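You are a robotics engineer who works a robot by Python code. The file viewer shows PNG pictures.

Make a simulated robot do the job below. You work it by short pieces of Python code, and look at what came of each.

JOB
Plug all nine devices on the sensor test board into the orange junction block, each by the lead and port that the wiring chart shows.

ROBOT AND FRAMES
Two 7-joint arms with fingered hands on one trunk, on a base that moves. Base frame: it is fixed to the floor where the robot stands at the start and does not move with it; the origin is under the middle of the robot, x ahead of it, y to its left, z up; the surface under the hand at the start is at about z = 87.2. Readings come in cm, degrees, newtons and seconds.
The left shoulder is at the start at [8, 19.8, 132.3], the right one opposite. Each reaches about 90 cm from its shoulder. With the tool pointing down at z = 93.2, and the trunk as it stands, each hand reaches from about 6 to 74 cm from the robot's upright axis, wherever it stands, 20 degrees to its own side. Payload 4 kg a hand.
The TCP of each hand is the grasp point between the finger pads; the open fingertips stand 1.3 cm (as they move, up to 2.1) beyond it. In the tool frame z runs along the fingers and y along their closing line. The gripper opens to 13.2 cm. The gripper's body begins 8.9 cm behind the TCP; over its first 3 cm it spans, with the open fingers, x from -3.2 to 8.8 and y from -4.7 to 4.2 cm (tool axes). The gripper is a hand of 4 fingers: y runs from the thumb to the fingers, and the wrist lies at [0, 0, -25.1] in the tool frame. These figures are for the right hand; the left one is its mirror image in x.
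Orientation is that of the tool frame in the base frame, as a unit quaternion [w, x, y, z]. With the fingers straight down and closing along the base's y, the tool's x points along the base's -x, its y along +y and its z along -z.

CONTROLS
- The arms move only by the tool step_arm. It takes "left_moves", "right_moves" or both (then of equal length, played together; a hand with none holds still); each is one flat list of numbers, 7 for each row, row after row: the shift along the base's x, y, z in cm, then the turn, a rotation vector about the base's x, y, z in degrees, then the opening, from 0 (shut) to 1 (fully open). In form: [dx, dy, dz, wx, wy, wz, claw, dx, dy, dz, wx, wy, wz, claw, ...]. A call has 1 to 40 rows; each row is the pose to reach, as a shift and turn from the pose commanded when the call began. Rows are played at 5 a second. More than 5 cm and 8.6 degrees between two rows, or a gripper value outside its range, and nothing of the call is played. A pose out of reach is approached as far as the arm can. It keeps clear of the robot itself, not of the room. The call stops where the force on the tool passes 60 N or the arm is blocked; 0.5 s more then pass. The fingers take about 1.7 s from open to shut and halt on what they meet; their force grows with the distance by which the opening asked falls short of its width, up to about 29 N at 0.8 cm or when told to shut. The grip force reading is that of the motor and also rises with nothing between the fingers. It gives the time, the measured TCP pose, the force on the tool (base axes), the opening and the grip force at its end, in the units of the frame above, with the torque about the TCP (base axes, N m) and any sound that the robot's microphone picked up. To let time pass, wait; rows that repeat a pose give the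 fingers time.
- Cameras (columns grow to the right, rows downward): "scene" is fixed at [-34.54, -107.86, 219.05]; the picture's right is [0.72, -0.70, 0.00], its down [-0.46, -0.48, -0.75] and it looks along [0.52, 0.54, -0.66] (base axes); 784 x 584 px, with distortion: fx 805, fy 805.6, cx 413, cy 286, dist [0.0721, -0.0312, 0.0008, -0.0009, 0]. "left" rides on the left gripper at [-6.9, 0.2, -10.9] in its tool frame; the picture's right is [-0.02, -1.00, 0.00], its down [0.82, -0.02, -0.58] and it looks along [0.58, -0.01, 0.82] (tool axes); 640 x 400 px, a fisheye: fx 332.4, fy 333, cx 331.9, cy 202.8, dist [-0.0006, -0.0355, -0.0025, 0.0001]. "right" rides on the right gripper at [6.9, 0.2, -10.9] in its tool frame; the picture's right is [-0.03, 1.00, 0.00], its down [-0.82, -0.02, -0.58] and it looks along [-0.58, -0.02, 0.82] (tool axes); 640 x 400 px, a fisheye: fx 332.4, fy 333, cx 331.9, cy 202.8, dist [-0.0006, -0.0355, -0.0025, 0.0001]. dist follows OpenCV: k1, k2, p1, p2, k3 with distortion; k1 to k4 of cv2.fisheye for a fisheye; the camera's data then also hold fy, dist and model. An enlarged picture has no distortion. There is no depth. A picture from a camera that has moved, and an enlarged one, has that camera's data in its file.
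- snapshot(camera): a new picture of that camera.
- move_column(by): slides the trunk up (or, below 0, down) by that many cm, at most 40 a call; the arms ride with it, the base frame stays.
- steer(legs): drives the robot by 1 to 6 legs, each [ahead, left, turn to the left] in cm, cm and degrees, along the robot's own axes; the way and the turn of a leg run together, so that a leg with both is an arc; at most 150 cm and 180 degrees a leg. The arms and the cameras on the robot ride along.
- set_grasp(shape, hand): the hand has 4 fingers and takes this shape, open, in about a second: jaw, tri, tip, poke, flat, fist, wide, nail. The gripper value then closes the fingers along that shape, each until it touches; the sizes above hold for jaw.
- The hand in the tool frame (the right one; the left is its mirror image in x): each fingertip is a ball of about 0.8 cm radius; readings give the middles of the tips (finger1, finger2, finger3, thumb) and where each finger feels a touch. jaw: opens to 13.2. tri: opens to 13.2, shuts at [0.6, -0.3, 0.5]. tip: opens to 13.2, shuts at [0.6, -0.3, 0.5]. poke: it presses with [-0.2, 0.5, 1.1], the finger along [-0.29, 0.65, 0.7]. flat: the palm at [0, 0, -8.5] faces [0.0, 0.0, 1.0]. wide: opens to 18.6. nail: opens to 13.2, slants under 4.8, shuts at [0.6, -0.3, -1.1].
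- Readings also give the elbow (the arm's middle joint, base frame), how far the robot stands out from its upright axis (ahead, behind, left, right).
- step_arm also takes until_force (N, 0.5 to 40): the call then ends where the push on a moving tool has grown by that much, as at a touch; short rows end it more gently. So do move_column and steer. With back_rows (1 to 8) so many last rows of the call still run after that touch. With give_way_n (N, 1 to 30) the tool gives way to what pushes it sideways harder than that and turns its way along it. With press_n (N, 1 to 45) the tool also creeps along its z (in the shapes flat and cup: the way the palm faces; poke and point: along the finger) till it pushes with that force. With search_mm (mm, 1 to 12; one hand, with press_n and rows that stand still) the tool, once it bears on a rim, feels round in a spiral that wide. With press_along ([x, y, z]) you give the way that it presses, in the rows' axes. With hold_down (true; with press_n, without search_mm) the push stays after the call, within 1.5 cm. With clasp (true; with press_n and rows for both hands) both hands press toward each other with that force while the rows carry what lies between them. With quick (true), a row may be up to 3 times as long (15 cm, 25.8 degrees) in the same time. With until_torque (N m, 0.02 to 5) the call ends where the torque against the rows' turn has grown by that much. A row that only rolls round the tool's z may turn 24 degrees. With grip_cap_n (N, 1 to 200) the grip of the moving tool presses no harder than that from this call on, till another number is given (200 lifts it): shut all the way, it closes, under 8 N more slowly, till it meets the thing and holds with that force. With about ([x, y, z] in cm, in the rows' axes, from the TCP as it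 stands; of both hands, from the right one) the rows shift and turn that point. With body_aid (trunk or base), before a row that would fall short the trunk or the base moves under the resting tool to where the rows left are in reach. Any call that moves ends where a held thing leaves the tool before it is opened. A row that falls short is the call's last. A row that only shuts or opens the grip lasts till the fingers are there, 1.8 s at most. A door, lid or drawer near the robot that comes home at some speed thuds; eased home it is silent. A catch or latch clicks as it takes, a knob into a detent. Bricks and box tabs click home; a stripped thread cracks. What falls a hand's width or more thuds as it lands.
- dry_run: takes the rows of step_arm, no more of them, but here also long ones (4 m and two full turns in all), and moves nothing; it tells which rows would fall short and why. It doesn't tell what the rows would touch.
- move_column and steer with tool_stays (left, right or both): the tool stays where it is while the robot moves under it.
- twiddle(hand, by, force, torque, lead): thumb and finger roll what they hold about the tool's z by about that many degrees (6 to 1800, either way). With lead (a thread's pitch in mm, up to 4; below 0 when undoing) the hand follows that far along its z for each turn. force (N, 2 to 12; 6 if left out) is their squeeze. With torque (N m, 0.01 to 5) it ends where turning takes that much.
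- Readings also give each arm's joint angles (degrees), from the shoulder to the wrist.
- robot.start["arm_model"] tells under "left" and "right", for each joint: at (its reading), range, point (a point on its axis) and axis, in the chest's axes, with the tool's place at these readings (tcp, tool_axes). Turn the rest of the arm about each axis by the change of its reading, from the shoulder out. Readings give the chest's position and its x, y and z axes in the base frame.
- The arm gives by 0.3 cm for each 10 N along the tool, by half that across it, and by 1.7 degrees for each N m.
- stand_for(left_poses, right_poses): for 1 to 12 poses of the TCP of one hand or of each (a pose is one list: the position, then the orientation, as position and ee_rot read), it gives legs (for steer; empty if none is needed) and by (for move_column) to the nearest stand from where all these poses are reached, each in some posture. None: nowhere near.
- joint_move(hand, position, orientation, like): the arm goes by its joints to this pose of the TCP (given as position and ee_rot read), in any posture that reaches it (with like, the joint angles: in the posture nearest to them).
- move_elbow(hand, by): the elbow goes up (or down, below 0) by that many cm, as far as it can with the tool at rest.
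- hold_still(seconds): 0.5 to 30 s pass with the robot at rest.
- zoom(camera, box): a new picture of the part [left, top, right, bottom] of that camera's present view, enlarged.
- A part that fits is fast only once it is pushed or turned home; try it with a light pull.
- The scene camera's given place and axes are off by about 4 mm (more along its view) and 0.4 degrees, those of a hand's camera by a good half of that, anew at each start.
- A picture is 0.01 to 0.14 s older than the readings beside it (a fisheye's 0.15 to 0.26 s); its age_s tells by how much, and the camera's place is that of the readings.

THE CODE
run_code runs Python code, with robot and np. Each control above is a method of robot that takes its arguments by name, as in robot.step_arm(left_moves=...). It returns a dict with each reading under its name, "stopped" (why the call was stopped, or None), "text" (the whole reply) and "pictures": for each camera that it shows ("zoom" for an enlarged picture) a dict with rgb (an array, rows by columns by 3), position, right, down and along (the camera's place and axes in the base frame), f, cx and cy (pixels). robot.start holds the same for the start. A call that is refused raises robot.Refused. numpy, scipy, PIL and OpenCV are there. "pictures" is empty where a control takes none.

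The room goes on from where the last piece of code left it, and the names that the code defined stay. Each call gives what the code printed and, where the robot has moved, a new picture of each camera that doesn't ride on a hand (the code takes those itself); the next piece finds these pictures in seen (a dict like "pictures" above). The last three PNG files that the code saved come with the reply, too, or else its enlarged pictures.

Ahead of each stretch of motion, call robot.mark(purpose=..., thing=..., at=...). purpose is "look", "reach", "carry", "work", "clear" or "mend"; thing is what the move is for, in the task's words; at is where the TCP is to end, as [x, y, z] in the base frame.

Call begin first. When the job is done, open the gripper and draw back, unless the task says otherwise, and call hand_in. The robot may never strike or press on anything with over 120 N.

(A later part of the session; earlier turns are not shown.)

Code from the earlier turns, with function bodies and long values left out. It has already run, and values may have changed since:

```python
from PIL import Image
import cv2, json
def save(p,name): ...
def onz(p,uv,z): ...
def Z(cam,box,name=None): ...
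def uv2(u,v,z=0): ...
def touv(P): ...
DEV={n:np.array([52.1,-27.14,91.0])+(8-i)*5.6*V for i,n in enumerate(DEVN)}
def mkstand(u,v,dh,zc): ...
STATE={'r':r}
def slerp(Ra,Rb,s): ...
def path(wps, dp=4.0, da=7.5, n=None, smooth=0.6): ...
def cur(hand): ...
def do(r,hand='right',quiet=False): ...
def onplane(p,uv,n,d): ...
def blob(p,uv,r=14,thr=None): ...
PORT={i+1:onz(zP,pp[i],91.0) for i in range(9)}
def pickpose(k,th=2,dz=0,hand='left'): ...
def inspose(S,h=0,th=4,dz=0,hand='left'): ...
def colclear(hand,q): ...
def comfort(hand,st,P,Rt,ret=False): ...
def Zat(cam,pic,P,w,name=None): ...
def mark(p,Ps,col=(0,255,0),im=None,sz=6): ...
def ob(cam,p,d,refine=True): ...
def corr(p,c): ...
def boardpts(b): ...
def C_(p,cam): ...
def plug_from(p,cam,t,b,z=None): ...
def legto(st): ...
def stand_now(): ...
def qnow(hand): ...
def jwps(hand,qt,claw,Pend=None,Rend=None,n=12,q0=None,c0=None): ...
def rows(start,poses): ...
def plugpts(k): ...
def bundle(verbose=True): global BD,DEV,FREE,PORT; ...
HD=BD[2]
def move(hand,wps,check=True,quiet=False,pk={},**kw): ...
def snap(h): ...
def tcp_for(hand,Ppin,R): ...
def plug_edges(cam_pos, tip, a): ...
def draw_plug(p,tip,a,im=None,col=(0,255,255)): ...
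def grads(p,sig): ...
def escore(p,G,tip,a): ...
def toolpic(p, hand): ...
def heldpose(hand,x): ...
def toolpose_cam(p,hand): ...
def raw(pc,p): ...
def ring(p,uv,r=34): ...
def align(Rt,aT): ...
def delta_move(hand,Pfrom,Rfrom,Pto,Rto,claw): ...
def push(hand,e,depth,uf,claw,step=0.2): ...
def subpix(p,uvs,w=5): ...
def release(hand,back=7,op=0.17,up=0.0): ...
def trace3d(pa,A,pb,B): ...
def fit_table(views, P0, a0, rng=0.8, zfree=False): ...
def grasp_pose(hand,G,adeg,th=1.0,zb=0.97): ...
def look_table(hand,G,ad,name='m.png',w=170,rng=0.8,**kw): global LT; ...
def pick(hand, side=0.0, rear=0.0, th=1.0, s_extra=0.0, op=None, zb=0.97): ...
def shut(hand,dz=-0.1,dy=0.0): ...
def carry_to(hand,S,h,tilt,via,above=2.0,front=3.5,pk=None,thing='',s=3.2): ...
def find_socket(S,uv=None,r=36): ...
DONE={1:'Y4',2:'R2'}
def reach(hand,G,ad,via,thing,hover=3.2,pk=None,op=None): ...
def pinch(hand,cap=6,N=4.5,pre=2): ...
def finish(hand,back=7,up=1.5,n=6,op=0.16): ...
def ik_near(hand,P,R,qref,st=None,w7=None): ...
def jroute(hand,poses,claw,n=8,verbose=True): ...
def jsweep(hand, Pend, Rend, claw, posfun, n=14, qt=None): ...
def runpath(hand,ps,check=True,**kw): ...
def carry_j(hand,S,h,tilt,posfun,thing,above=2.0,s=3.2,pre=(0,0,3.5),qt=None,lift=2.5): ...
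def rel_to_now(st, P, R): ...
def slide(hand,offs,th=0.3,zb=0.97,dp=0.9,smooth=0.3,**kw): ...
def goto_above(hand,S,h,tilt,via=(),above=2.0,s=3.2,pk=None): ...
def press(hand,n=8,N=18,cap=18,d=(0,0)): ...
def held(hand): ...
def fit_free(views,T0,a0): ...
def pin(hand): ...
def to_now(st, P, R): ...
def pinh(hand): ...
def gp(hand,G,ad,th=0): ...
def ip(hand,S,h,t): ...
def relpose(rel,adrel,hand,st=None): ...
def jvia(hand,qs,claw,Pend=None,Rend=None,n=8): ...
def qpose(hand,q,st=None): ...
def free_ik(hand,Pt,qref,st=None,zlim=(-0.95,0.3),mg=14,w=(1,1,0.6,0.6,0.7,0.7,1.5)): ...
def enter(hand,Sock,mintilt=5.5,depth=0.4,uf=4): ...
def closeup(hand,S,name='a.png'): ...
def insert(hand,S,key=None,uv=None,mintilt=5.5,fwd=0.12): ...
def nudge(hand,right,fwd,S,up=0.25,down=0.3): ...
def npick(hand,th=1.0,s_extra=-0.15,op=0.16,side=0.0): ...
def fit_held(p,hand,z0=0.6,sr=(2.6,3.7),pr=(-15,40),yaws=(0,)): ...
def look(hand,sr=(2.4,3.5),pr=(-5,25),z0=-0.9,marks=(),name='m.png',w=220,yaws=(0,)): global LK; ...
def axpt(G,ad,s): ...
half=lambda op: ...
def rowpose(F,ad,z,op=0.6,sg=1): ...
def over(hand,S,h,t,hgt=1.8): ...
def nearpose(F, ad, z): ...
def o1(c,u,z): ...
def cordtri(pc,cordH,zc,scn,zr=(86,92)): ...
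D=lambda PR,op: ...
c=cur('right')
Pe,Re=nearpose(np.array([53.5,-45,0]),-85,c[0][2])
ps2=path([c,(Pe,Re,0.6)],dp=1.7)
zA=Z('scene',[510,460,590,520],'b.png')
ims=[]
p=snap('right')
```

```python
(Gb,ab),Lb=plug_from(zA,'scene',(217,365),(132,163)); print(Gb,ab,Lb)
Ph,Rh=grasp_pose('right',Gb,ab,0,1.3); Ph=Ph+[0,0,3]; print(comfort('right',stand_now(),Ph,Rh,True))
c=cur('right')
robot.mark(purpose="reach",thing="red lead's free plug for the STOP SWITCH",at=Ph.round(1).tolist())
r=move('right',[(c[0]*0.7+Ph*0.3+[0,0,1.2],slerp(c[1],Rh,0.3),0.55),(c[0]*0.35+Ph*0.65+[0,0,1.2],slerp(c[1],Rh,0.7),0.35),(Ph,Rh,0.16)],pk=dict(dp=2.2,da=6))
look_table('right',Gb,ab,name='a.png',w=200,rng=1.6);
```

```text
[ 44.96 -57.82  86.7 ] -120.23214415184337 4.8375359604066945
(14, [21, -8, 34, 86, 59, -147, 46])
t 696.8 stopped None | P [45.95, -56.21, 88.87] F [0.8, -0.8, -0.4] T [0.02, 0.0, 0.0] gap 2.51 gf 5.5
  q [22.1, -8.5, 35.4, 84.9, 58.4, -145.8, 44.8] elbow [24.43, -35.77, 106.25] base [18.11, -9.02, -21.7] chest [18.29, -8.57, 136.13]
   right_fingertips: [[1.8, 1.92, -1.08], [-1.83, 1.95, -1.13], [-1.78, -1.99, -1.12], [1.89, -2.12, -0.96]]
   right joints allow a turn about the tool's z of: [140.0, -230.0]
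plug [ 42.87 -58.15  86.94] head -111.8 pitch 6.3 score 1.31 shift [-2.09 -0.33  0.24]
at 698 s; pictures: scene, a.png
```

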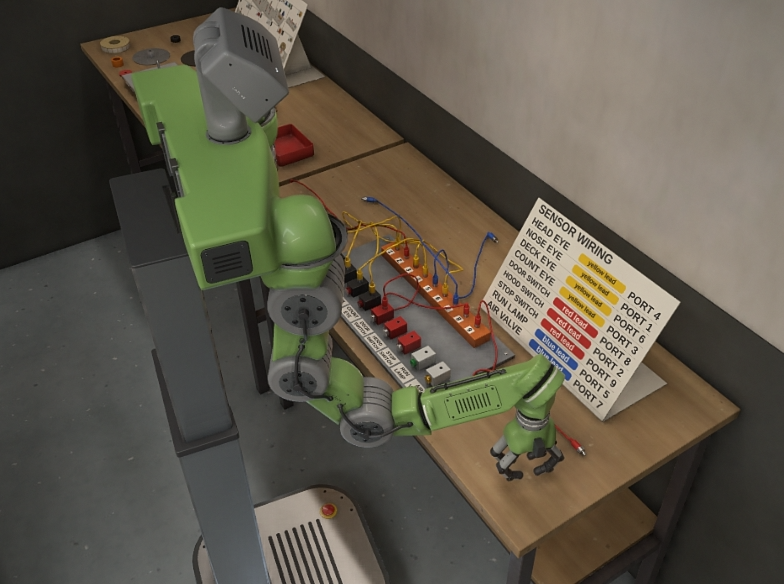

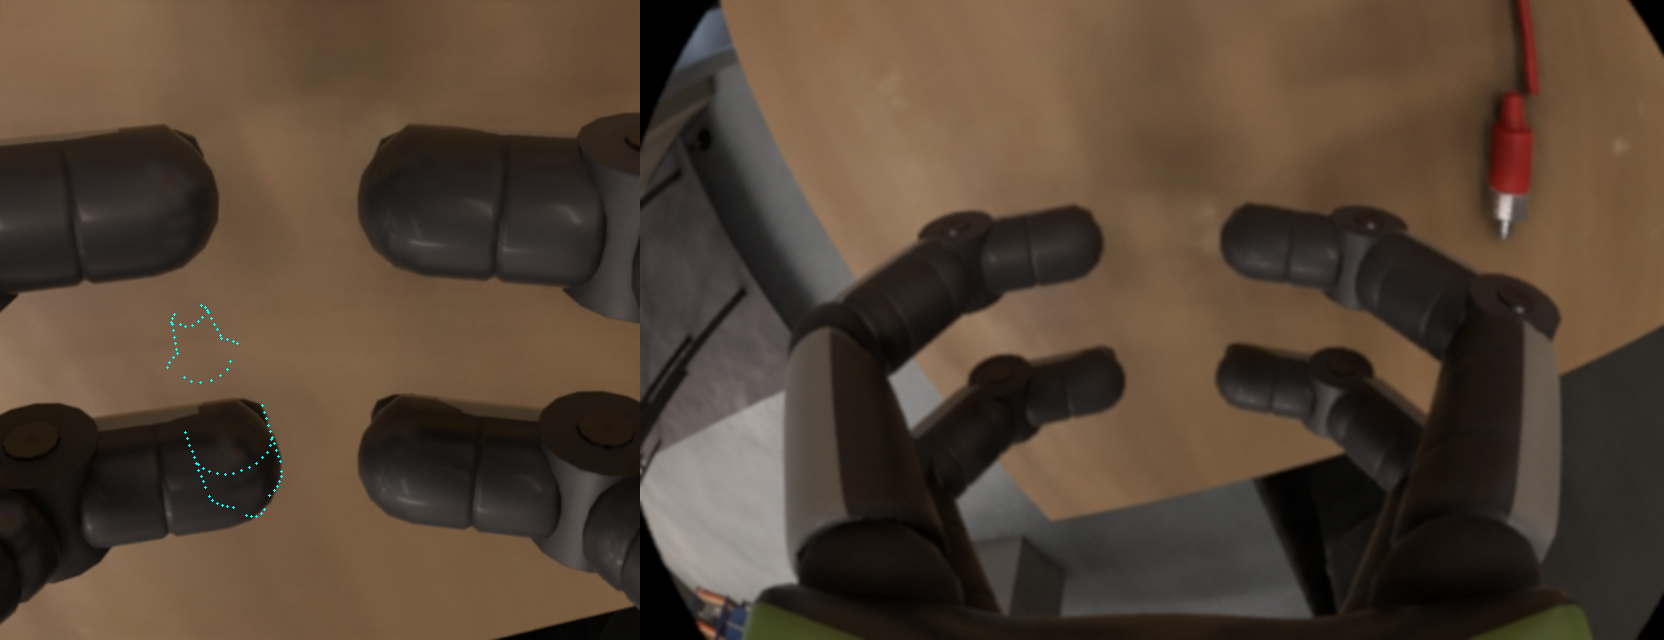

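```python
zB=Z('scene',[460,320,660,470],'b.png'); zA=Z('scene',[550,410,630,470],'a.png')
```

```text
at 700 s; pictures: b.png, a.png
```

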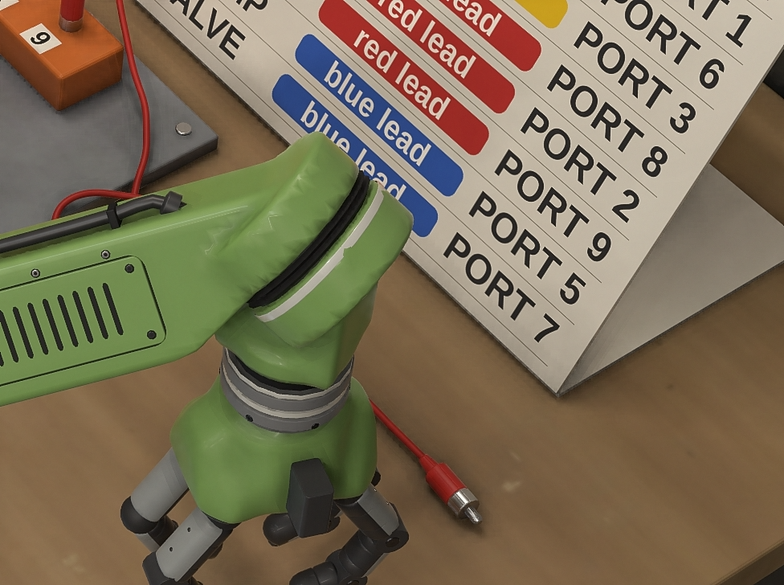

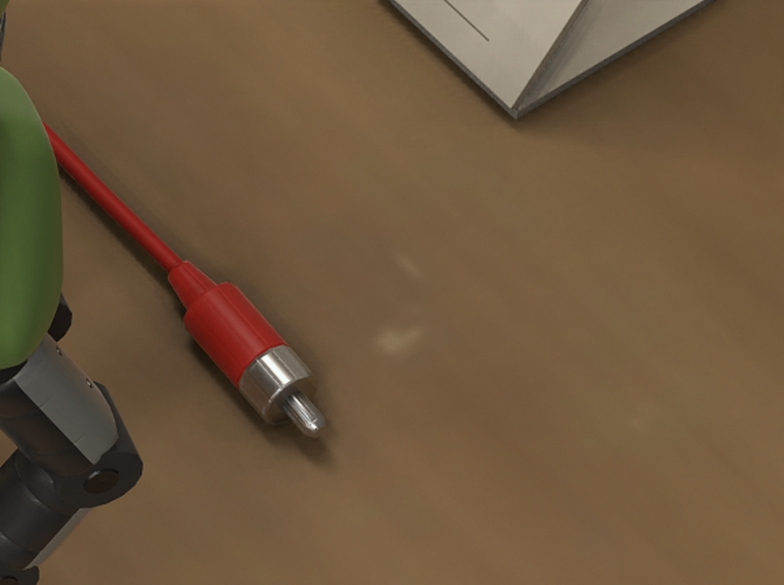

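```python
zA2=Z('scene',[550,410,630,470],'b.png'); dd=np.abs(cv2.GaussianBlur(zA2['rgb'],(9,9),0).astype(int)-cv2.GaussianBlur(zA['rgb'],(9,9),0)).max(); print('change',dd)
(Gb,ab),Lb=plug_from(zA,'scene',(316,428),(178,268)); print(Gb,ab,Lb)
if dd<45:
    Ph,Rh=grasp_pose('right',Gb,ab,0,1.3); Ph=Ph+[0,0,3]
    robot.mark(purpose="reach",thing="red lead's free plug for the STOP SWITCH",at=Ph.round(1).tolist())
    r=move('right',[(Ph,Rh,0.16)],pk=dict(dp=3,da=6))
    look_table('right',Gb,ab,name='a.png',w=200,rng=1.0);
```

```text
change 2
[ 59.19 -58.16  86.7 ] -105.52650686683069 4.667950619905755
t 701.5 stopped None | P [59.53, -56.42, 89.33] F [-0.3, -0.5, 0.0] T [0.03, 0.01, 0.02] gap 2.05 gf 0.1
  q [11.1, 16.4, 24.8, 64.4, 49.7, -133.8, 32.5] elbow [33.97, -39.97, 109.63] base [18.11, -9.02, -21.7] chest [18.33, -8.61, 136.13]
   right_fingertips: [[1.8, 1.92, -1.08], [-1.83, 1.95, -1.13], [-1.78, -1.99, -1.12], [1.92, -1.89, -1.15]]
   right joints allow a turn about the tool's z of: [150.0, -200.0]
plug [ 59.08 -58.32  86.72] head -104.7 pitch 0.0 score 2.77 shift [-0.11 -0.16  0.02]
at 701 s; pictures: scene, b.png, a.png
```

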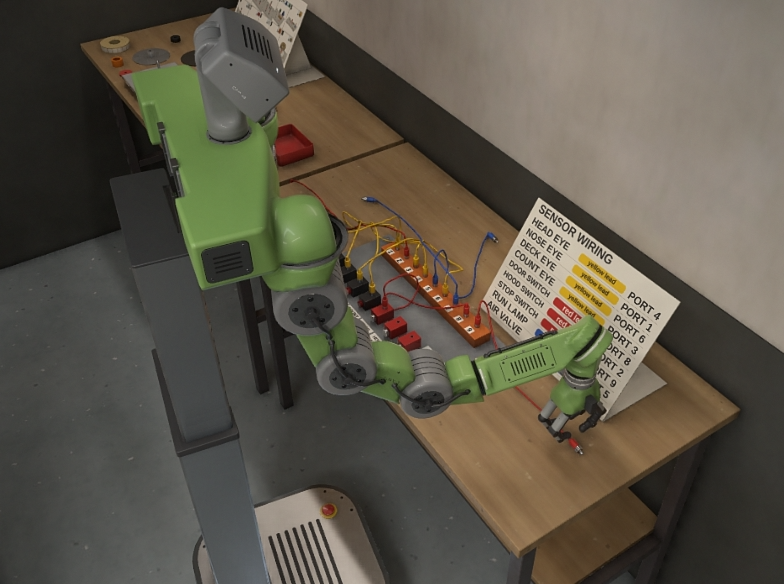

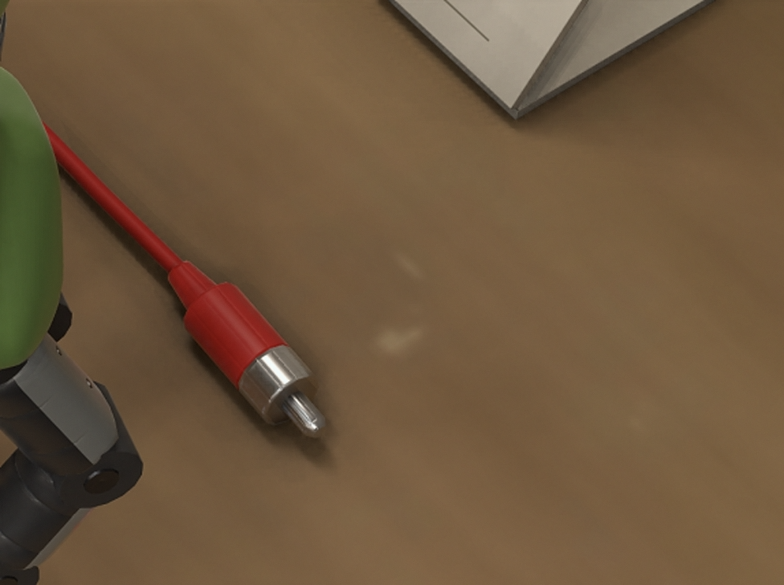

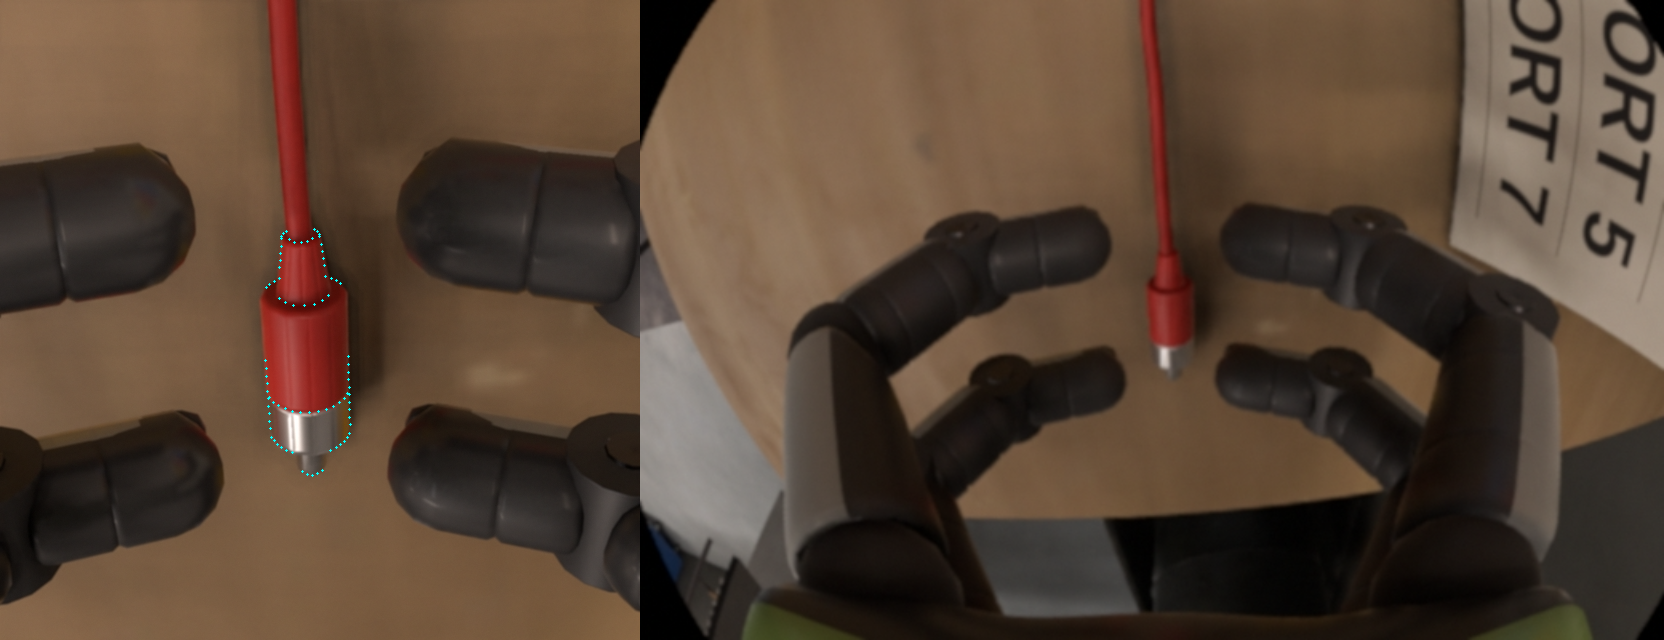

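```python
robot.mark(purpose="reach",thing="red lead's free plug for the STOP SWITCH",at=grasp_pose('right',LT['G'],LT['ad'],1,1.2)[0].round(1).tolist())
npick('right',th=0.8,s_extra=-0.15)
st=stand_now()
for h in (35,42,48): print(h,comfort('right',st,*over('right',DEV['STOP'],h,1),True))
```

```text
t 704.8 stopped None | P [59.67, -56.79, 85.65] F [0.1, -0.1, 3.0] T [0.05, -0.01, -0.01] gap 0.48 gf 7.0
  q [11.2, 18.0, 19.3, 63.0, 42.7, -123.9, 24.7] elbow [33.79, -39.9, 109.14] base [18.11, -9.02, -21.7] chest [18.37, -8.7, 136.12]
   right_fingertips: [[1.89, 0.59, -1.08], [-1.83, 1.25, -1.22], [-1.78, -1.38, -1.24], [1.9, -0.81, -1.06]]
   right_touch: [[1.86, 0.64, -0.37], [-1.86, 0.67, -1.18], [-1.76, -0.66, -1.22], [1.9, -0.79, -0.28]]
   right joints allow a turn about the tool's z of: [150.0, -200.0]
held s,pitch,y,yaw,z [ 2.95 -0.88  0.01  1.13 -1.01] score 2.62 | tip [ 58.59 -61.39  86.93] axis [-0.23 -0.97  0.03]
35 (5, [-38, -57, 50, 79, 159, -22, -59])
42 (17, [-27, -49, 37, 88, 123, -33, -20])
48 (27, [-20, -39, 22, 97, 113, -46, -2])
at 705 s; pictures: scene, m.png
```

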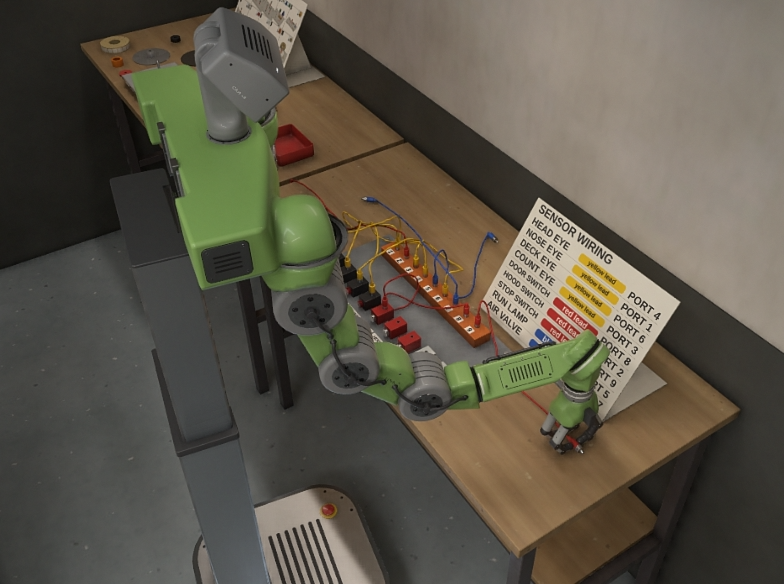

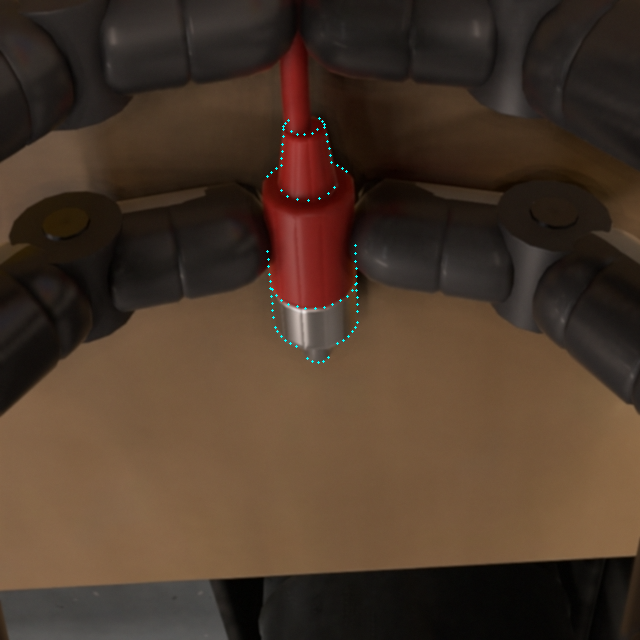

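```python
PS,RS=over('right',DEV['STOP'],47,1.0); print(PS)
c=cur('right'); w0=[(c[0]+[0,0,1.5],c[1],0.0)]
w=jsweep('right',PS,RS,0.0,[((60,-55,91),0.1),((61,-45,98.5),0.33),((62,-29,104),0.62),((58.5,-17.5,101.5),0.87)],n=14)
ps=path([c]+w0+w,dp=3.5,da=7); d=robot.dry_run(right_moves=rows(c,ps))['text']; print(len(ps),d)
if 'every row' in d:
    robot.mark(purpose="carry",thing="red lead's plug to the STOP SWITCH",at=PS.round(1).tolist())
    do(robot.step_arm(right_moves=[0,0,0,0,0,0,0.0]*2,grip_cap_n=12),'right',quiet=True)
    r=runpath('right',ps)
    look('right',sr=(2.5,3.5),pr=(-9,12),z0=-0.95,marks=[DEV['STOP']]);
```

```text
[ 55.37 -15.58  96.75]
q [  11.2   18.    19.3   63.    42.7 -123.9   24.7] -> [-20. -39.  20.  99. 113. -45.  -3.]
18 every row is in reach
right fingertips at the last pose, as now bent (base frame): [[54.8, -16.8, 98.6], [55.0, -17.3, 95.0], [53.5, -15.3, 95.0], [54.0, -15.6, 98.7]]
t 709.6 stopped None | P [55.24, -15.7, 96.8] F [0.3, -0.7, 0.0] T [0.0, -0.02, -0.03] gap 0.35 gf 12.1
  q [-19.4, -40.7, 22.2, 98.9, 112.3, -45.7, -2.0] elbow [5.43, -29.29, 105.82] base [18.11, -9.02, -21.7] chest [18.26, -8.55, 135.67]
   right_fingertips: [[1.76, 0.5, -1.22], [-1.83, 1.25, -1.22], [-1.77, -1.17, -1.18], [1.74, -0.76, -1.15]]
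   right_touch: [-, [-1.95, 0.74, -1.14], [-1.8, -0.71, -1.11], -]
   right joints allow a turn about the tool's z of: [190.0, -170.0]
held s,pitch,y,yaw,z [ 3.04  0.77  0.01  1.92 -0.95] score 2.65 | tip [ 54.53 -16.42  91.99] axis [ 0.01 -0.03 -1.  ]
at 710 s; pictures: scene, m.png
```

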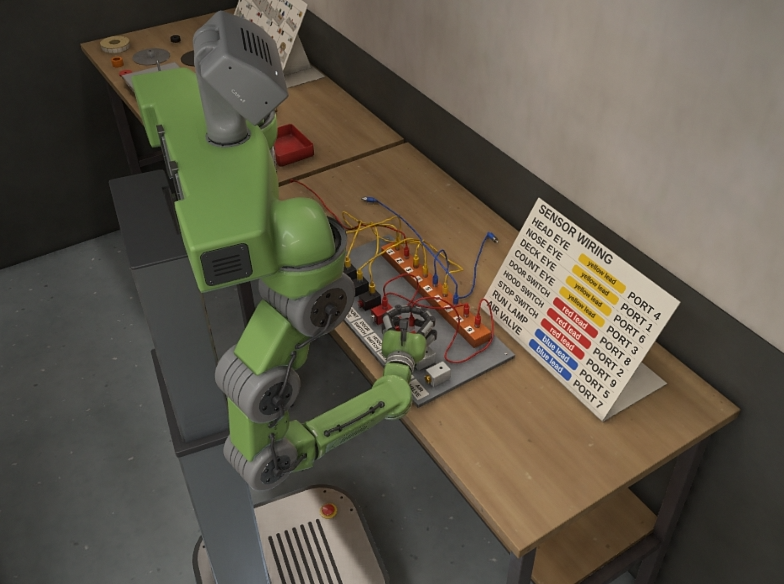

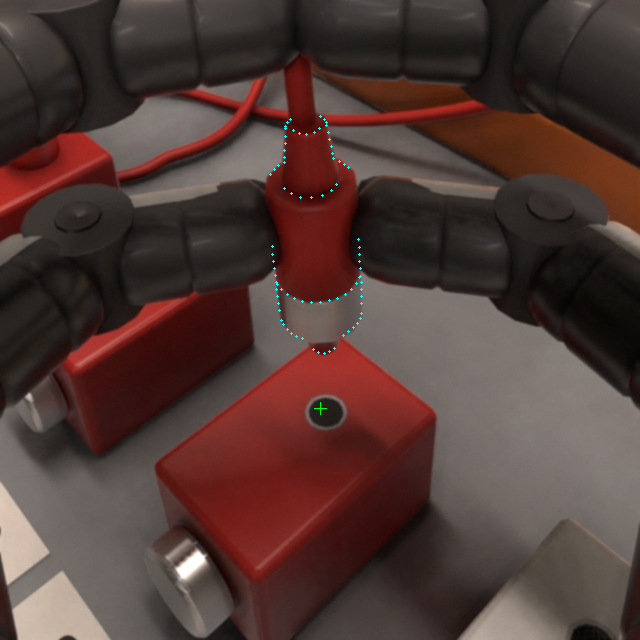

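```python
Sock=insert('right',DEV['STOP'],uv=(325,413),mintilt=0,fwd=0.1)
```

```text
socket px [325. 413.] at [ 54.46 -16.46  90.22] off model [-0.04 -0.15  0.  ]
tilt 0.8 height 1.77 lateral [0.01 0.02]
t 711.5 stopped None | P [55.48, -15.81, 94.7] F [0.3, -1.0, 2.4] T [-0.04, 0.0, 0.03] gap 0.11 gf 29.1
  q [-19.2, -38.0, 19.7, 95.5, 116.6, -46.9, -5.0] elbow [6.35, -29.6, 105.2] base [18.11, -9.02, -21.7] chest [18.24, -8.58, 135.67]
   right_fingertips: [[1.75, 0.31, -1.25], [-1.83, 1.25, -1.22], [-1.79, -1.11, -1.38], [1.79, -0.45, -1.33]]
   right_touch: [-, [-1.74, 0.69, -1.12], [-1.8, -0.68, -1.11], -]
   right joints allow a turn about the tool's z of: [200.0, -170.0]
held s,pitch,y,yaw,z [ 3.06 -0.51  0.07  1.49 -0.94] score 2.73 | tip [ 54.48 -16.35  89.74] axis [-0.02 -0.01 -1.  ]
at 711 s; pictures: scene, m1.png, a.png
```

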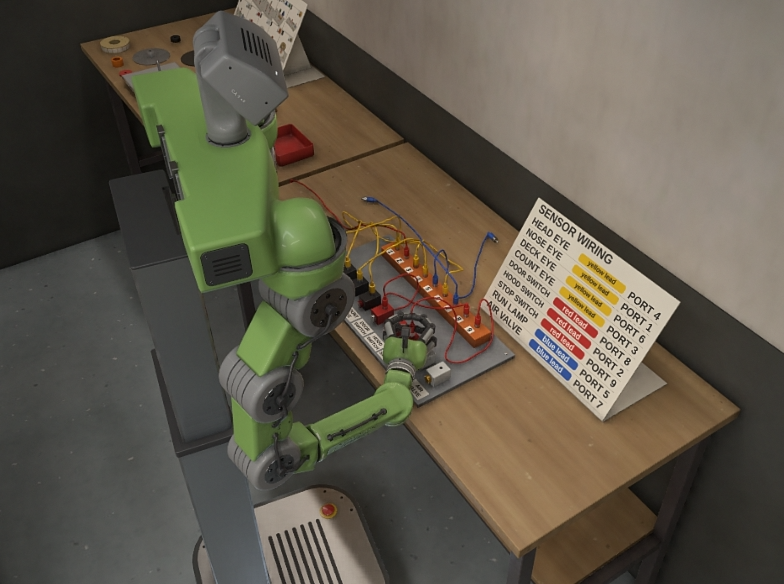

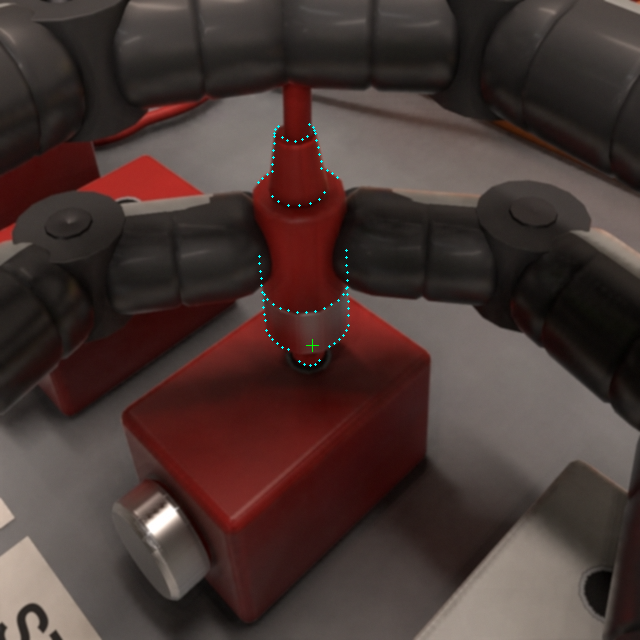

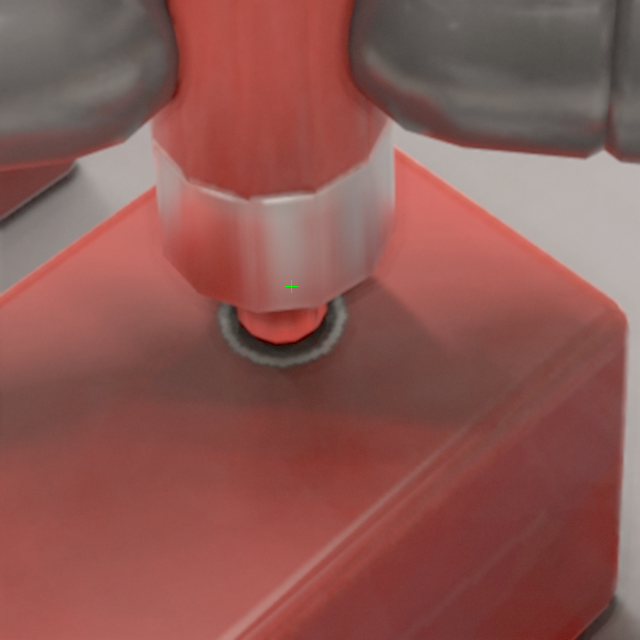

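```python
r=press('right',n=6,cap=200,d=(-0.07,-0.08))
closeup('right',Sock)
```

```text
t 713.1 stopped None | P [55.35, -15.69, 93.87] F [0.8, 2.0, 14.7] T [-0.05, 0.17, 0.01] gap 0.11 gf 29.1
  q [-19.0, -36.6, 18.4, 93.8, 118.7, -47.6, -7.3] elbow [6.7, -29.45, 105.05] base [18.11, -9.02, -21.7] chest [18.07, -8.45, 135.72]
   right_fingertips: [[1.75, 0.31, -1.25], [-1.82, 1.13, -1.14], [-1.79, -1.11, -1.38], [1.79, -0.45, -1.33]]
   right_touch: [-, [-1.89, 0.68, -1.12], [-1.83, -0.69, -1.23], -]
   right joints allow a turn about the tool's z of: [190.0, -160.0]
   heard: snap
went 0.83
at 713 s; pictures: scene, a.png
```

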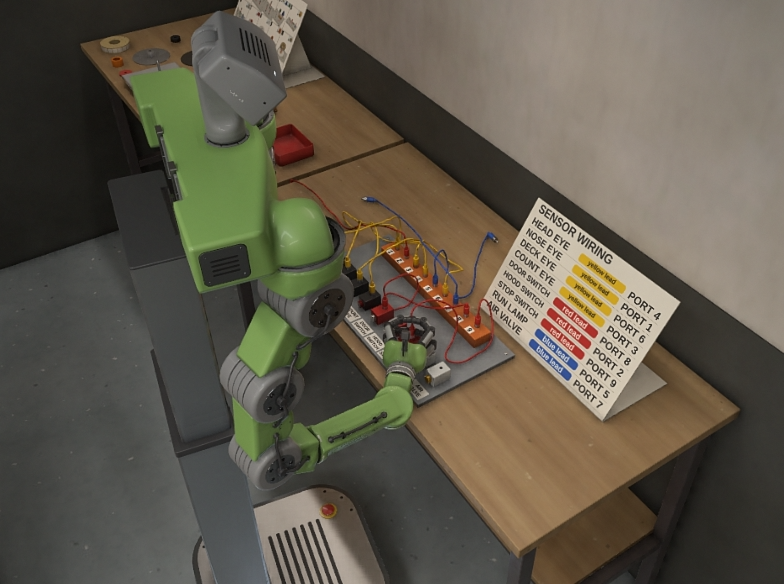

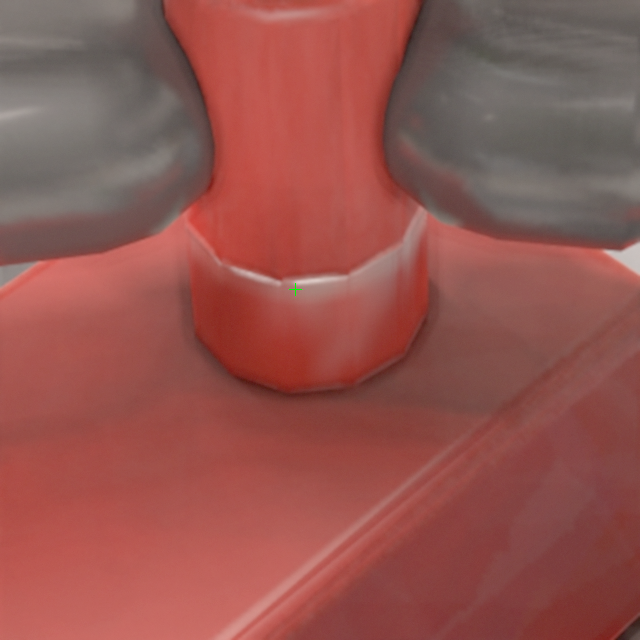

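```python
DONE['STOP']='R1'
release('right',back=6,op=0.16,up=2)
zB=Z('scene',[270,150,510,330],'b.png'); zA=Z('scene',[275,160,395,250],'a.png'); p=snap('right'); Image.fromarray(cv2.resize(p['rgb'],(1280,800),interpolation=cv2.INTER_CUBIC)).save('c.png')
```

```text
t 714.8 stopped None | P [50.54, -19.35, 95.34] F [-0.4, -0.2, 0.0] T [0.02, -0.01, 0.02] gap 2.27 gf 0.1
  q [-1.7, -45.0, 19.4, 100.6, 117.2, -67.2, 3.0] elbow [3.22, -24.45, 107.07] base [18.11, -9.02, -21.7] chest [18.2, -8.64, 135.69]
   right_fingertips: [[1.8, 1.86, -1.04], [-1.76, 1.83, -1.03], [-1.84, -1.9, -1.11], [1.83, -1.9, -1.06]]
   right joints allow a turn about the tool's z of: [180.0, -170.0]
at 715 s; pictures: scene, b.png, a.png, c.png
```

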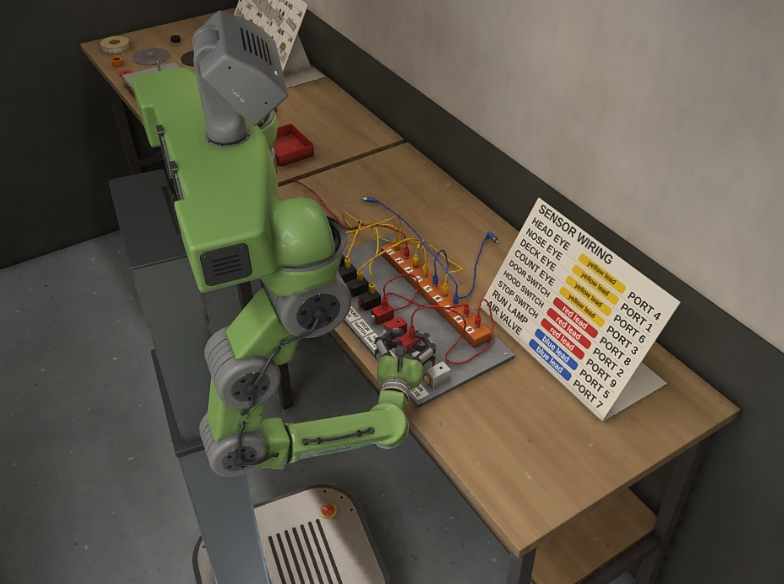

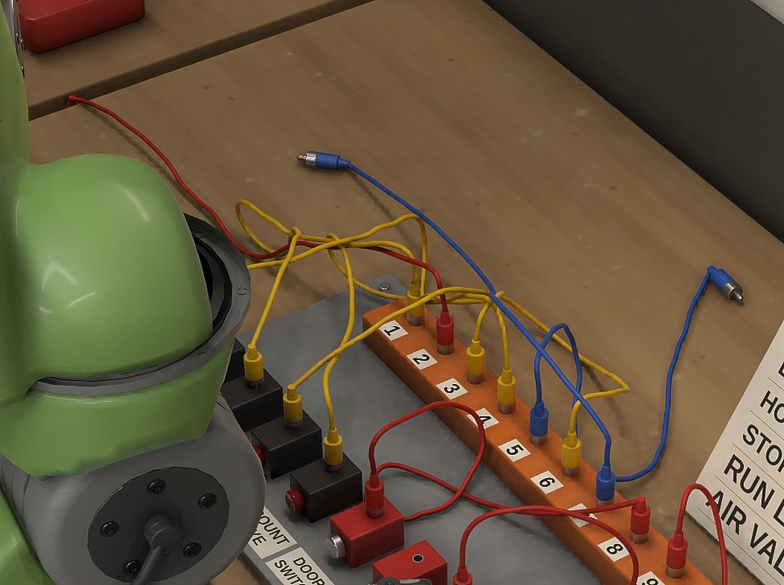

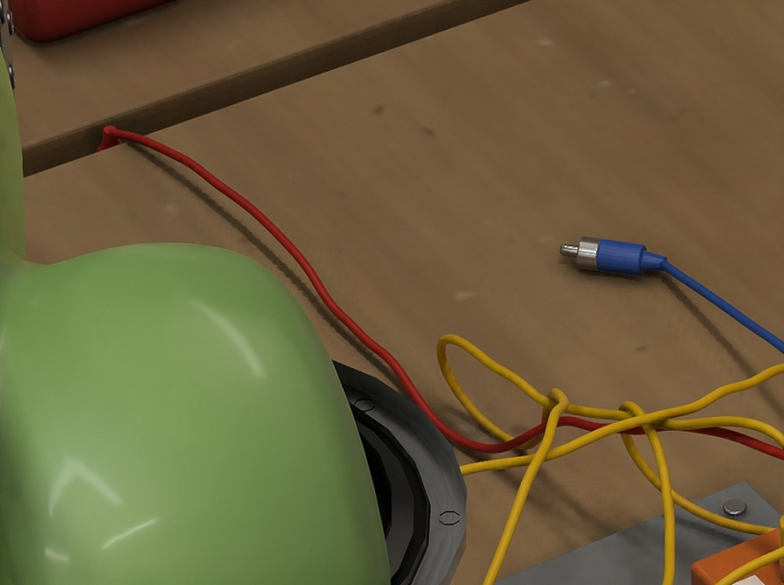

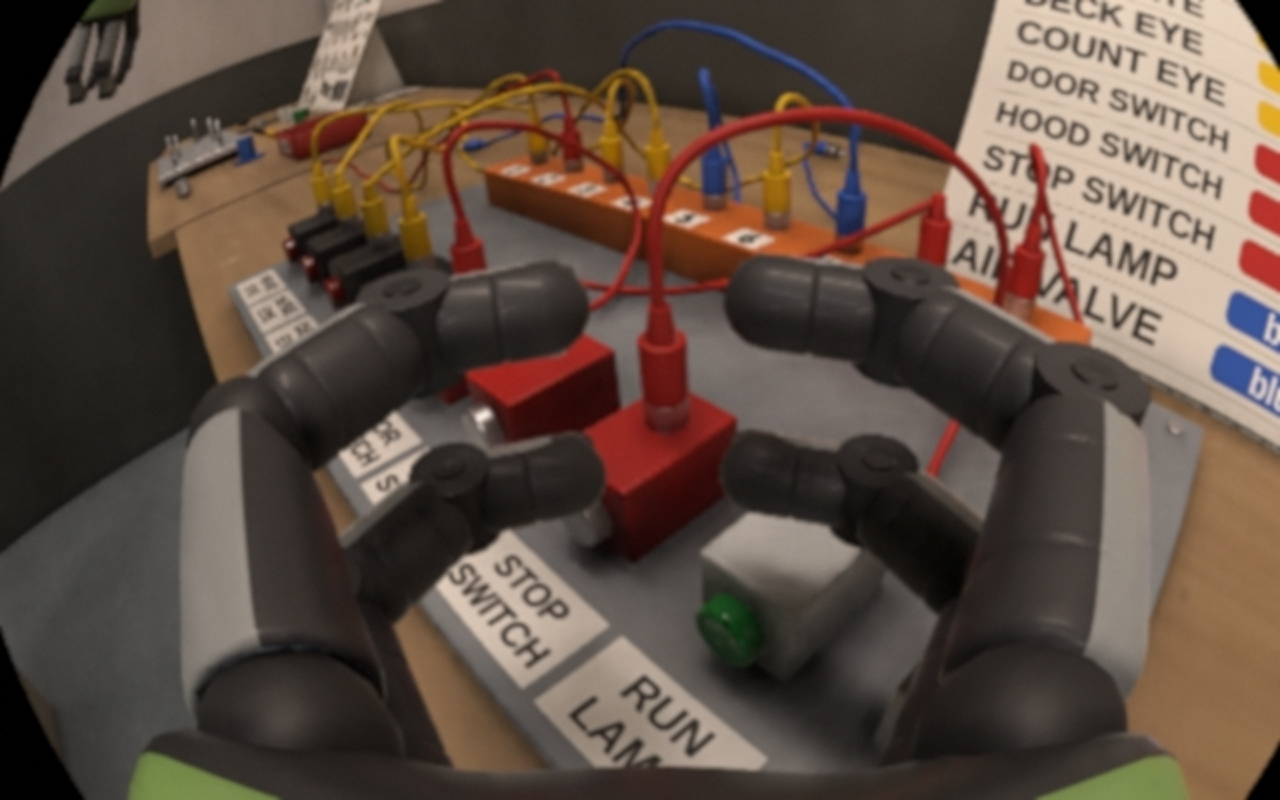

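```python
(G2,a2),L_=plug_from(zA,'scene',(562,250),(664,263)); print('B2',G2,a2,L_,touv(G2))
zC=Z('scene',[460,215,520,260],'a.png')
print('R2b',o1(C_(zA,'scene'),(108,132),87), touv(o1(C_(zA,'scene'),(108,132),87)))
print({k:touv(DEV[k]).round(1)[:2].tolist() for k in DEV},{k:touv(PORT[k]).round(1)[:2].tolist() for k in (1,2,5,7,9)})
print('edge',[touv(x).round(1) for x in onz(C_(zA,'scene'),[(25,177),(200,112),(530,0)],86)],[touv(x).round(1) for x in onz(C_(zA,'scene'),[(25,150),(440,0)],86)])
print(cur('left'),qnow('left')); print(STATE['r']['text'])
```

```text
B2 [86.69 32.77 86.7 ] 123.41487287322911 4.565834035229705 [ 34.01 105.98  86.7 ]
R2b [76.23 55.97 87.  ] [ 19.4  126.82  87.  ]
{'HEAD': [11.5, 85.9], 'NOSE': [11.5, 80.2], 'DECK': [11.6, 74.5], 'COUNT': [11.5, 68.9], 'DOOR': [11.5, 63.1], 'HOOD': [11.5, 57.5], 'STOP': [11.5, 51.8], 'RUN': [11.5, 46.0], 'AIR': [11.5, 40.3]} {1: [25.8, 80.0], 2: [25.8, 75.8], 5: [25.8, 63.2], 7: [25.8, 54.7], 9: [25.8, 46.3]}
edge [array([ 15.3, 127.1,  86. ]), array([ 24.2, 127.3,  86. ]), array([ 41.3, 127. ,  86. ])] [array([ 16.2, 129. ,  86. ]), array([ 37.8, 129.3,  86. ])]
(array([ 49.91,  46.3 , 106.16]), array([[ 0.88, -0.44, -0.18],
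       [-0.35, -0.85,  0.4 ],
       [-0.33, -0.29, -0.9 ]]), 0.15) [  75.7  -27.8   89.2   60.3   27.8 -135.9 -127.3]
t: 714.8
left_position: [49.91, 46.3, 106.16]
left_ee_rot: [-0.179, 0.953, -0.206, -0.132]
left_ft_force: [-0.1, 0.0, -0.8]
left_wrist_torque: [-0.07, 0.0, 0.02]
left_finger_gap: 2.11
left_grasp_force: 0.0
left_shape: nail
left_fingertips: [[-1.75, 1.82, -1.07], [1.78, 1.86, -1.15], [1.74, -1.82, -1.04], [-1.91, -1.8, -1.07]]
left_joint angles: [75.7, -27.8, 89.2, 60.3, 27.8, -135.9, -127.3]
left_elbow: [38.37, 13.75, 115.7]
right_position: [50.54, -19.35, 95.34]
right_ee_rot: [-0.23, 0.681, 0.21, 0.663]
right_ft_force: [-0.4, -0.2, 0.0]
right_wrist_torque: [0.02, -0.01, 0.02]
right_finger_gap: 2.27
right_grasp_force: 0.1
right_shape: nail
right_fingertips: [[1.8, 1.86, -1.04], [-1.76, 1.83, -1.03], [-1.84, -1.9, -1.11], [1.83, -1.9, -1.06]]
right_joint angles: [-1.7, -45.0, 19.4, 100.6, 117.2, -67.2, 3.0]
right_elbow: [3.22, -24.45, 107.07]
right joints allow a turn about the tool's z of: [180.0, -170.0]
trunk travel left (down, up): [-76.6, 7.4]
robot x, y, heading: [18.11, -9.02, -21.7]
stands out: [37.7, 27.5, 68.2, 27.5]
chest position: [18.2, -8.64, 135.69]
chest axes: [[0.9295, -0.3689, 0.0], [0.3689, 0.9295, -0.001], [0.0004, 0.0009, 1.0]]
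at 715 s; pictures: a.png
```

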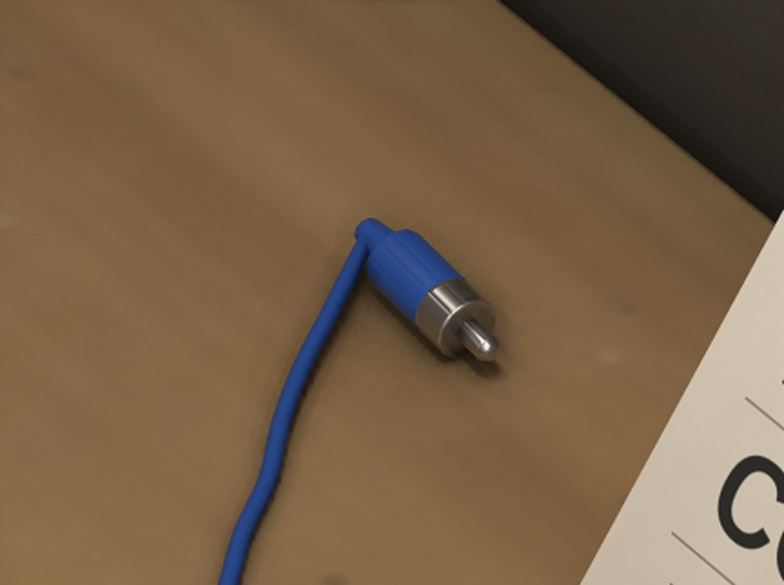

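```python
import time
t0=time.time()
W=lambda u,v: uv2(u,v)
for hand in ('left','right'):
    print(hand)
    res=[]
    for u in (-42,-36,-30):
        for v in (20,30,40,50,60,70,80,90,100):
            for dh in (-30,-15,0,15,30):
                st=mkstand(u,v,dh,135); s=comfort(hand,st,*ip(hand,DEV['HOOD'],0,0.5))
                if s>=14: res.append((s,u,v,dh))
    print(sorted(res,reverse=True)[:30],time.time()-t0)
```

```text
left
[(28, -30, 70, -30), (27, -36, 60, -15), (25, -30, 60, -30), (25, -30, 50, 15), (25, -30, 50, 0), (25, -36, 70, -30), (25, -36, 50, 15), (25, -36, 50, 0), (25, -36, 50, -15), (25, -42, 60, -30), (24, -30, 60, -15), (24, -36, 60, -30), (24, -42, 80, -30), (23, -30, 50, 30), (23, -36, 60, 0), (23, -42, 60, -15), (22, -36, 50, -30), (22, -42, 50, 0), (22, -42, 50, -15), (21, -30, 60, 0), (20, -30, 70, -15), (20, -30, 60, 15), (20, -36, 80, -15), (20, -42, 70, -30), (19, -36, 80, -30), (19, -36, 20, 30), (19, -42, 90, -30), (19, -42, 70, -15), (19, -42, 50, 15), (19, -42, 20, 15)] 0.5081768035888672
right
[(27, -36, 60, 30), (27, -36, 50, 30), (25, -30, 60, 15), (25, -30, 50, 30), (25, -36, 60, 0), (25, -36, 50, 15), (25, -42, 60, 15), (24, -30, 60, 0), (24, -30, 50, 15), (24, -36, 60, 15), (24, -42, 100, -30), (24, -42, 50, 30), (23, -42, 60, 30), (22, -30, 70, -15), (22, -30, 50, 0), (22, -36, 60, -15), (22, -42, 40, 30), (21, -30, 60, -15), (21, -30, 60, -30), (21, -42, 60, 0), (21, -42, 40, 15), (20, -30, 30, 30), (20, -36, 90, -30), (20, -36, 30, 30), (20, -42, 50, 15), (19, -30, 40, 30), (19, -36, 40, 30), (19, -42, 30, 30), (18, -30, 70, 0), (18, -30, 60, 30)] 1.0370140075683594
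at 715 s; pictures: none, as the robot has not moved
```

```python
(G1,a1),L_=plug_from(zC,'scene',(486,350),(368,228)); print('B1',G1,a1,L_,touv(G1))
res=[]
for u in (-38,-34,-30,-26):
    for v in range(56,104,4):
        for dh in (-35,-25,-15,-5,5,15):
            for zc in (130,136):
                st=mkstand(u,v,dh,zc); s=comfort('left',st,*ip('left',DEV['HOOD'],0,0.5))
                if s<12: continue
                s2=comfort('left',st,*gp('left',uv2(19.5,125.5),HD+97)); 
                if s2<12: continue
                s3=comfort('left',st,*gp('left',uv2(19,116),HD+97)); s4=comfort('left',st,*gp('left',G2,a2))
                res.append((min(s,s2,s3),s,s2,s3,s4,u,v,dh,zc))
for x in sorted(res,reverse=True)[:25]: print(x)
```

```text
B1 [98.48 -1.48 86.7 ] -106.65176495102912 4.555162907925466 [51.98 74.53 86.7 ]
(28, 28, 33, 39, 28, -34, 68, -25, 136)
(26, 26, 32, 33, 41, -30, 68, -25, 136)
(25, 25, 38, 26, 39, -30, 68, -15, 130)
(25, 25, 35, 32, 36, -34, 68, -25, 130)
(25, 25, 32, 25, 39, -30, 68, -25, 130)
(24, 26, 24, 29, 39, -26, 60, -25, 130)
(24, 26, 24, 26, 39, -34, 72, -35, 130)
(24, 25, 24, 31, 31, -34, 72, -35, 136)
(24, 25, 24, 29, 39, -26, 60, -25, 136)
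(24, 24, 38, 33, 33, -30, 68, -15, 136)
(24, 24, 29, 36, 33, -30, 64, -25, 136)
(24, 24, 29, 31, 39, -30, 64, -25, 130)
(24, 24, 27, 33, 36, -30, 60, -25, 130)
(23, 24, 23, 43, -1, -38, 68, -25, 136)
(23, 23, 37, 25, 33, -38, 84, -35, 136)
(23, 23, 34, 39, 26, -30, 64, -15, 136)
(23, 23, 28, 37, -1, -38, 68, -25, 130)
(23, 23, 27, 33, 30, -38, 72, -35, 130)
(23, 23, 25, 39, -1, -30, 64, -5, 136)
(22, 22, 44, 33, 20, -38, 80, -25, 136)
(22, 22, 39, 33, 27, -34, 68, -15, 130)
(22, 22, 37, 32, 36, -30, 64, -15, 130)
(22, 22, 35, 33, 29, -30, 64, -5, 130)
(22, 22, 34, 33, 39, -26, 60, -15, 130)
(22, 22, 33, 33, 29, -38, 80, -35, 136)
at 715 s; pictures: none, as the robot has not moved
```

```python
stA=mkstand(-32,68,-23,135.7)
print(comfort('left',stA,*ip('left',DEV['HOOD'],0,0.5),True),comfort('left',stA,*gp('left',uv2(19.5,125.5),HD+97),True))
for st in (mkstand(-27,57,-25,131),mkstand(-27,57,-20,131),mkstand(-28,55,-22,131),mkstand(-26,60,-25,131)):
    print([comfort('left',st,*x) for x in (gp('left',uv2(48,71),HD+35),gp('left',uv2(48,71.5),HD+15),ip('left',DEV['RUN'],0,0.5),gp('left',G2,a2),ip('left',DEV['AIR'],0,0.5))])
zc=C_(zA,'scene'); print([touv(x).round(1)[:2].tolist() for x in onz(zc,[(108,131),(140,139),(185,160),(230,195),(275,232),(310,275),(345,320),(385,355)],87.0)])
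print('shadow',[touv(x).round(1)[:2].tolist() for x in onz(zc,[(135,148),(180,178),(230,215),(275,260),(320,315)],86.0)])
print('tray',[touv(x).round(1)[:2].tolist() for x in onz(zc,[(35,42),(170,3)],86.0)])
for q in ([-2,-45,19,101,117,-67,3],[30,-40,25,100,100,-67,3],[50,-35,30,100,90,-67,3],[60,-35,30,95,80,-60,3]):
    P,R,pts=qpose('right',q,stA); print(q,touv(P).round(1),R[:,2].round(2),colclear('right',np.array(q,float)))
```

```text
(28, [-56, -22, 20, 82, -63, -95, -141]) (36, [71, 33, 17, 42, 37, -113, -4])
[29, 31, 21, 38, 18]
[23, 30, 21, 33, 15]
[25, 23, 21, 23, 21]
[39, 38, 23, 39, 11]
[[19.4, 126.9], [20.3, 125.5], [21.2, 123.0], [21.6, 119.5], [21.9, 115.9], [21.6, 112.3], [21.3, 108.6], [21.5, 105.5]]
shadow [[20.4, 126.4], [21.0, 123.2], [21.5, 119.4], [21.5, 115.4], [21.2, 110.7]]
tray [[20.6, 136.6], [27.3, 136.1]]
[-2, -45, 19, 101, 117, -67, 3] [-0.3 56.7 95.4] [ 0.91  0.41 -0.02] 4.243751812133702
[30, -40, 25, 100, 100, -67, 3] [ 3.2 33.9 95.3] [ 0.98 -0.11 -0.17] -2.019662509528999
[50, -35, 30, 100, 90, -67, 3] [-2.5 16.8 98.7] [ 0.85 -0.47 -0.21] -3.551275125257476
[60, -35, 30, 95, 80, -60, 3] [-10.4  10.4  92.8] [ 0.66 -0.67 -0.34] -4.398634870952009
at 715 s; pictures: none, as the robot has not moved
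```

```python
for q in ([35,-10,35,100,95,-70,10],[45,-5,35,100,85,-75,10],[50,0,40,100,80,-75,10],[40,-15,45,105,85,-70,10]):
    P,R,pts=qpose('right',q,stA); print(q,touv(P).round(1),R[:,2].round(2),round(colclear('right',np.array(q,float)),1),[touv(x).round(0).tolist() for x in pts[[3,5]]])
```

```text
[35, -10, 35, 100, 95, -70, 10] [ 10.6  17.1 123.1] [ 0.97 -0.2   0.12] 2.7 [[-29.0, 40.0, 105.0], [-14.0, 17.0, 120.0]]
[45, -5, 35, 100, 85, -75, 10] [  5.1   7.4 122.8] [ 0.91 -0.42 -0.01] 3.8 [[-29.0, 37.0, 106.0], [-19.0, 14.0, 123.0]]
[50, 0, 40, 100, 80, -75, 10] [  1.    2.7 130.6] [ 0.83 -0.55  0.05] 5.1 [[-29.0, 34.0, 108.0], [-22.0, 12.0, 129.0]]
[40, -15, 45, 105, 85, -70, 10] [  6.1  14.2 128.6] [ 0.92 -0.36  0.11] 1.3 [[-29.0, 40.0, 107.0], [-18.0, 19.0, 126.0]]
at 715 s; pictures: none, as the robot has not moved
```

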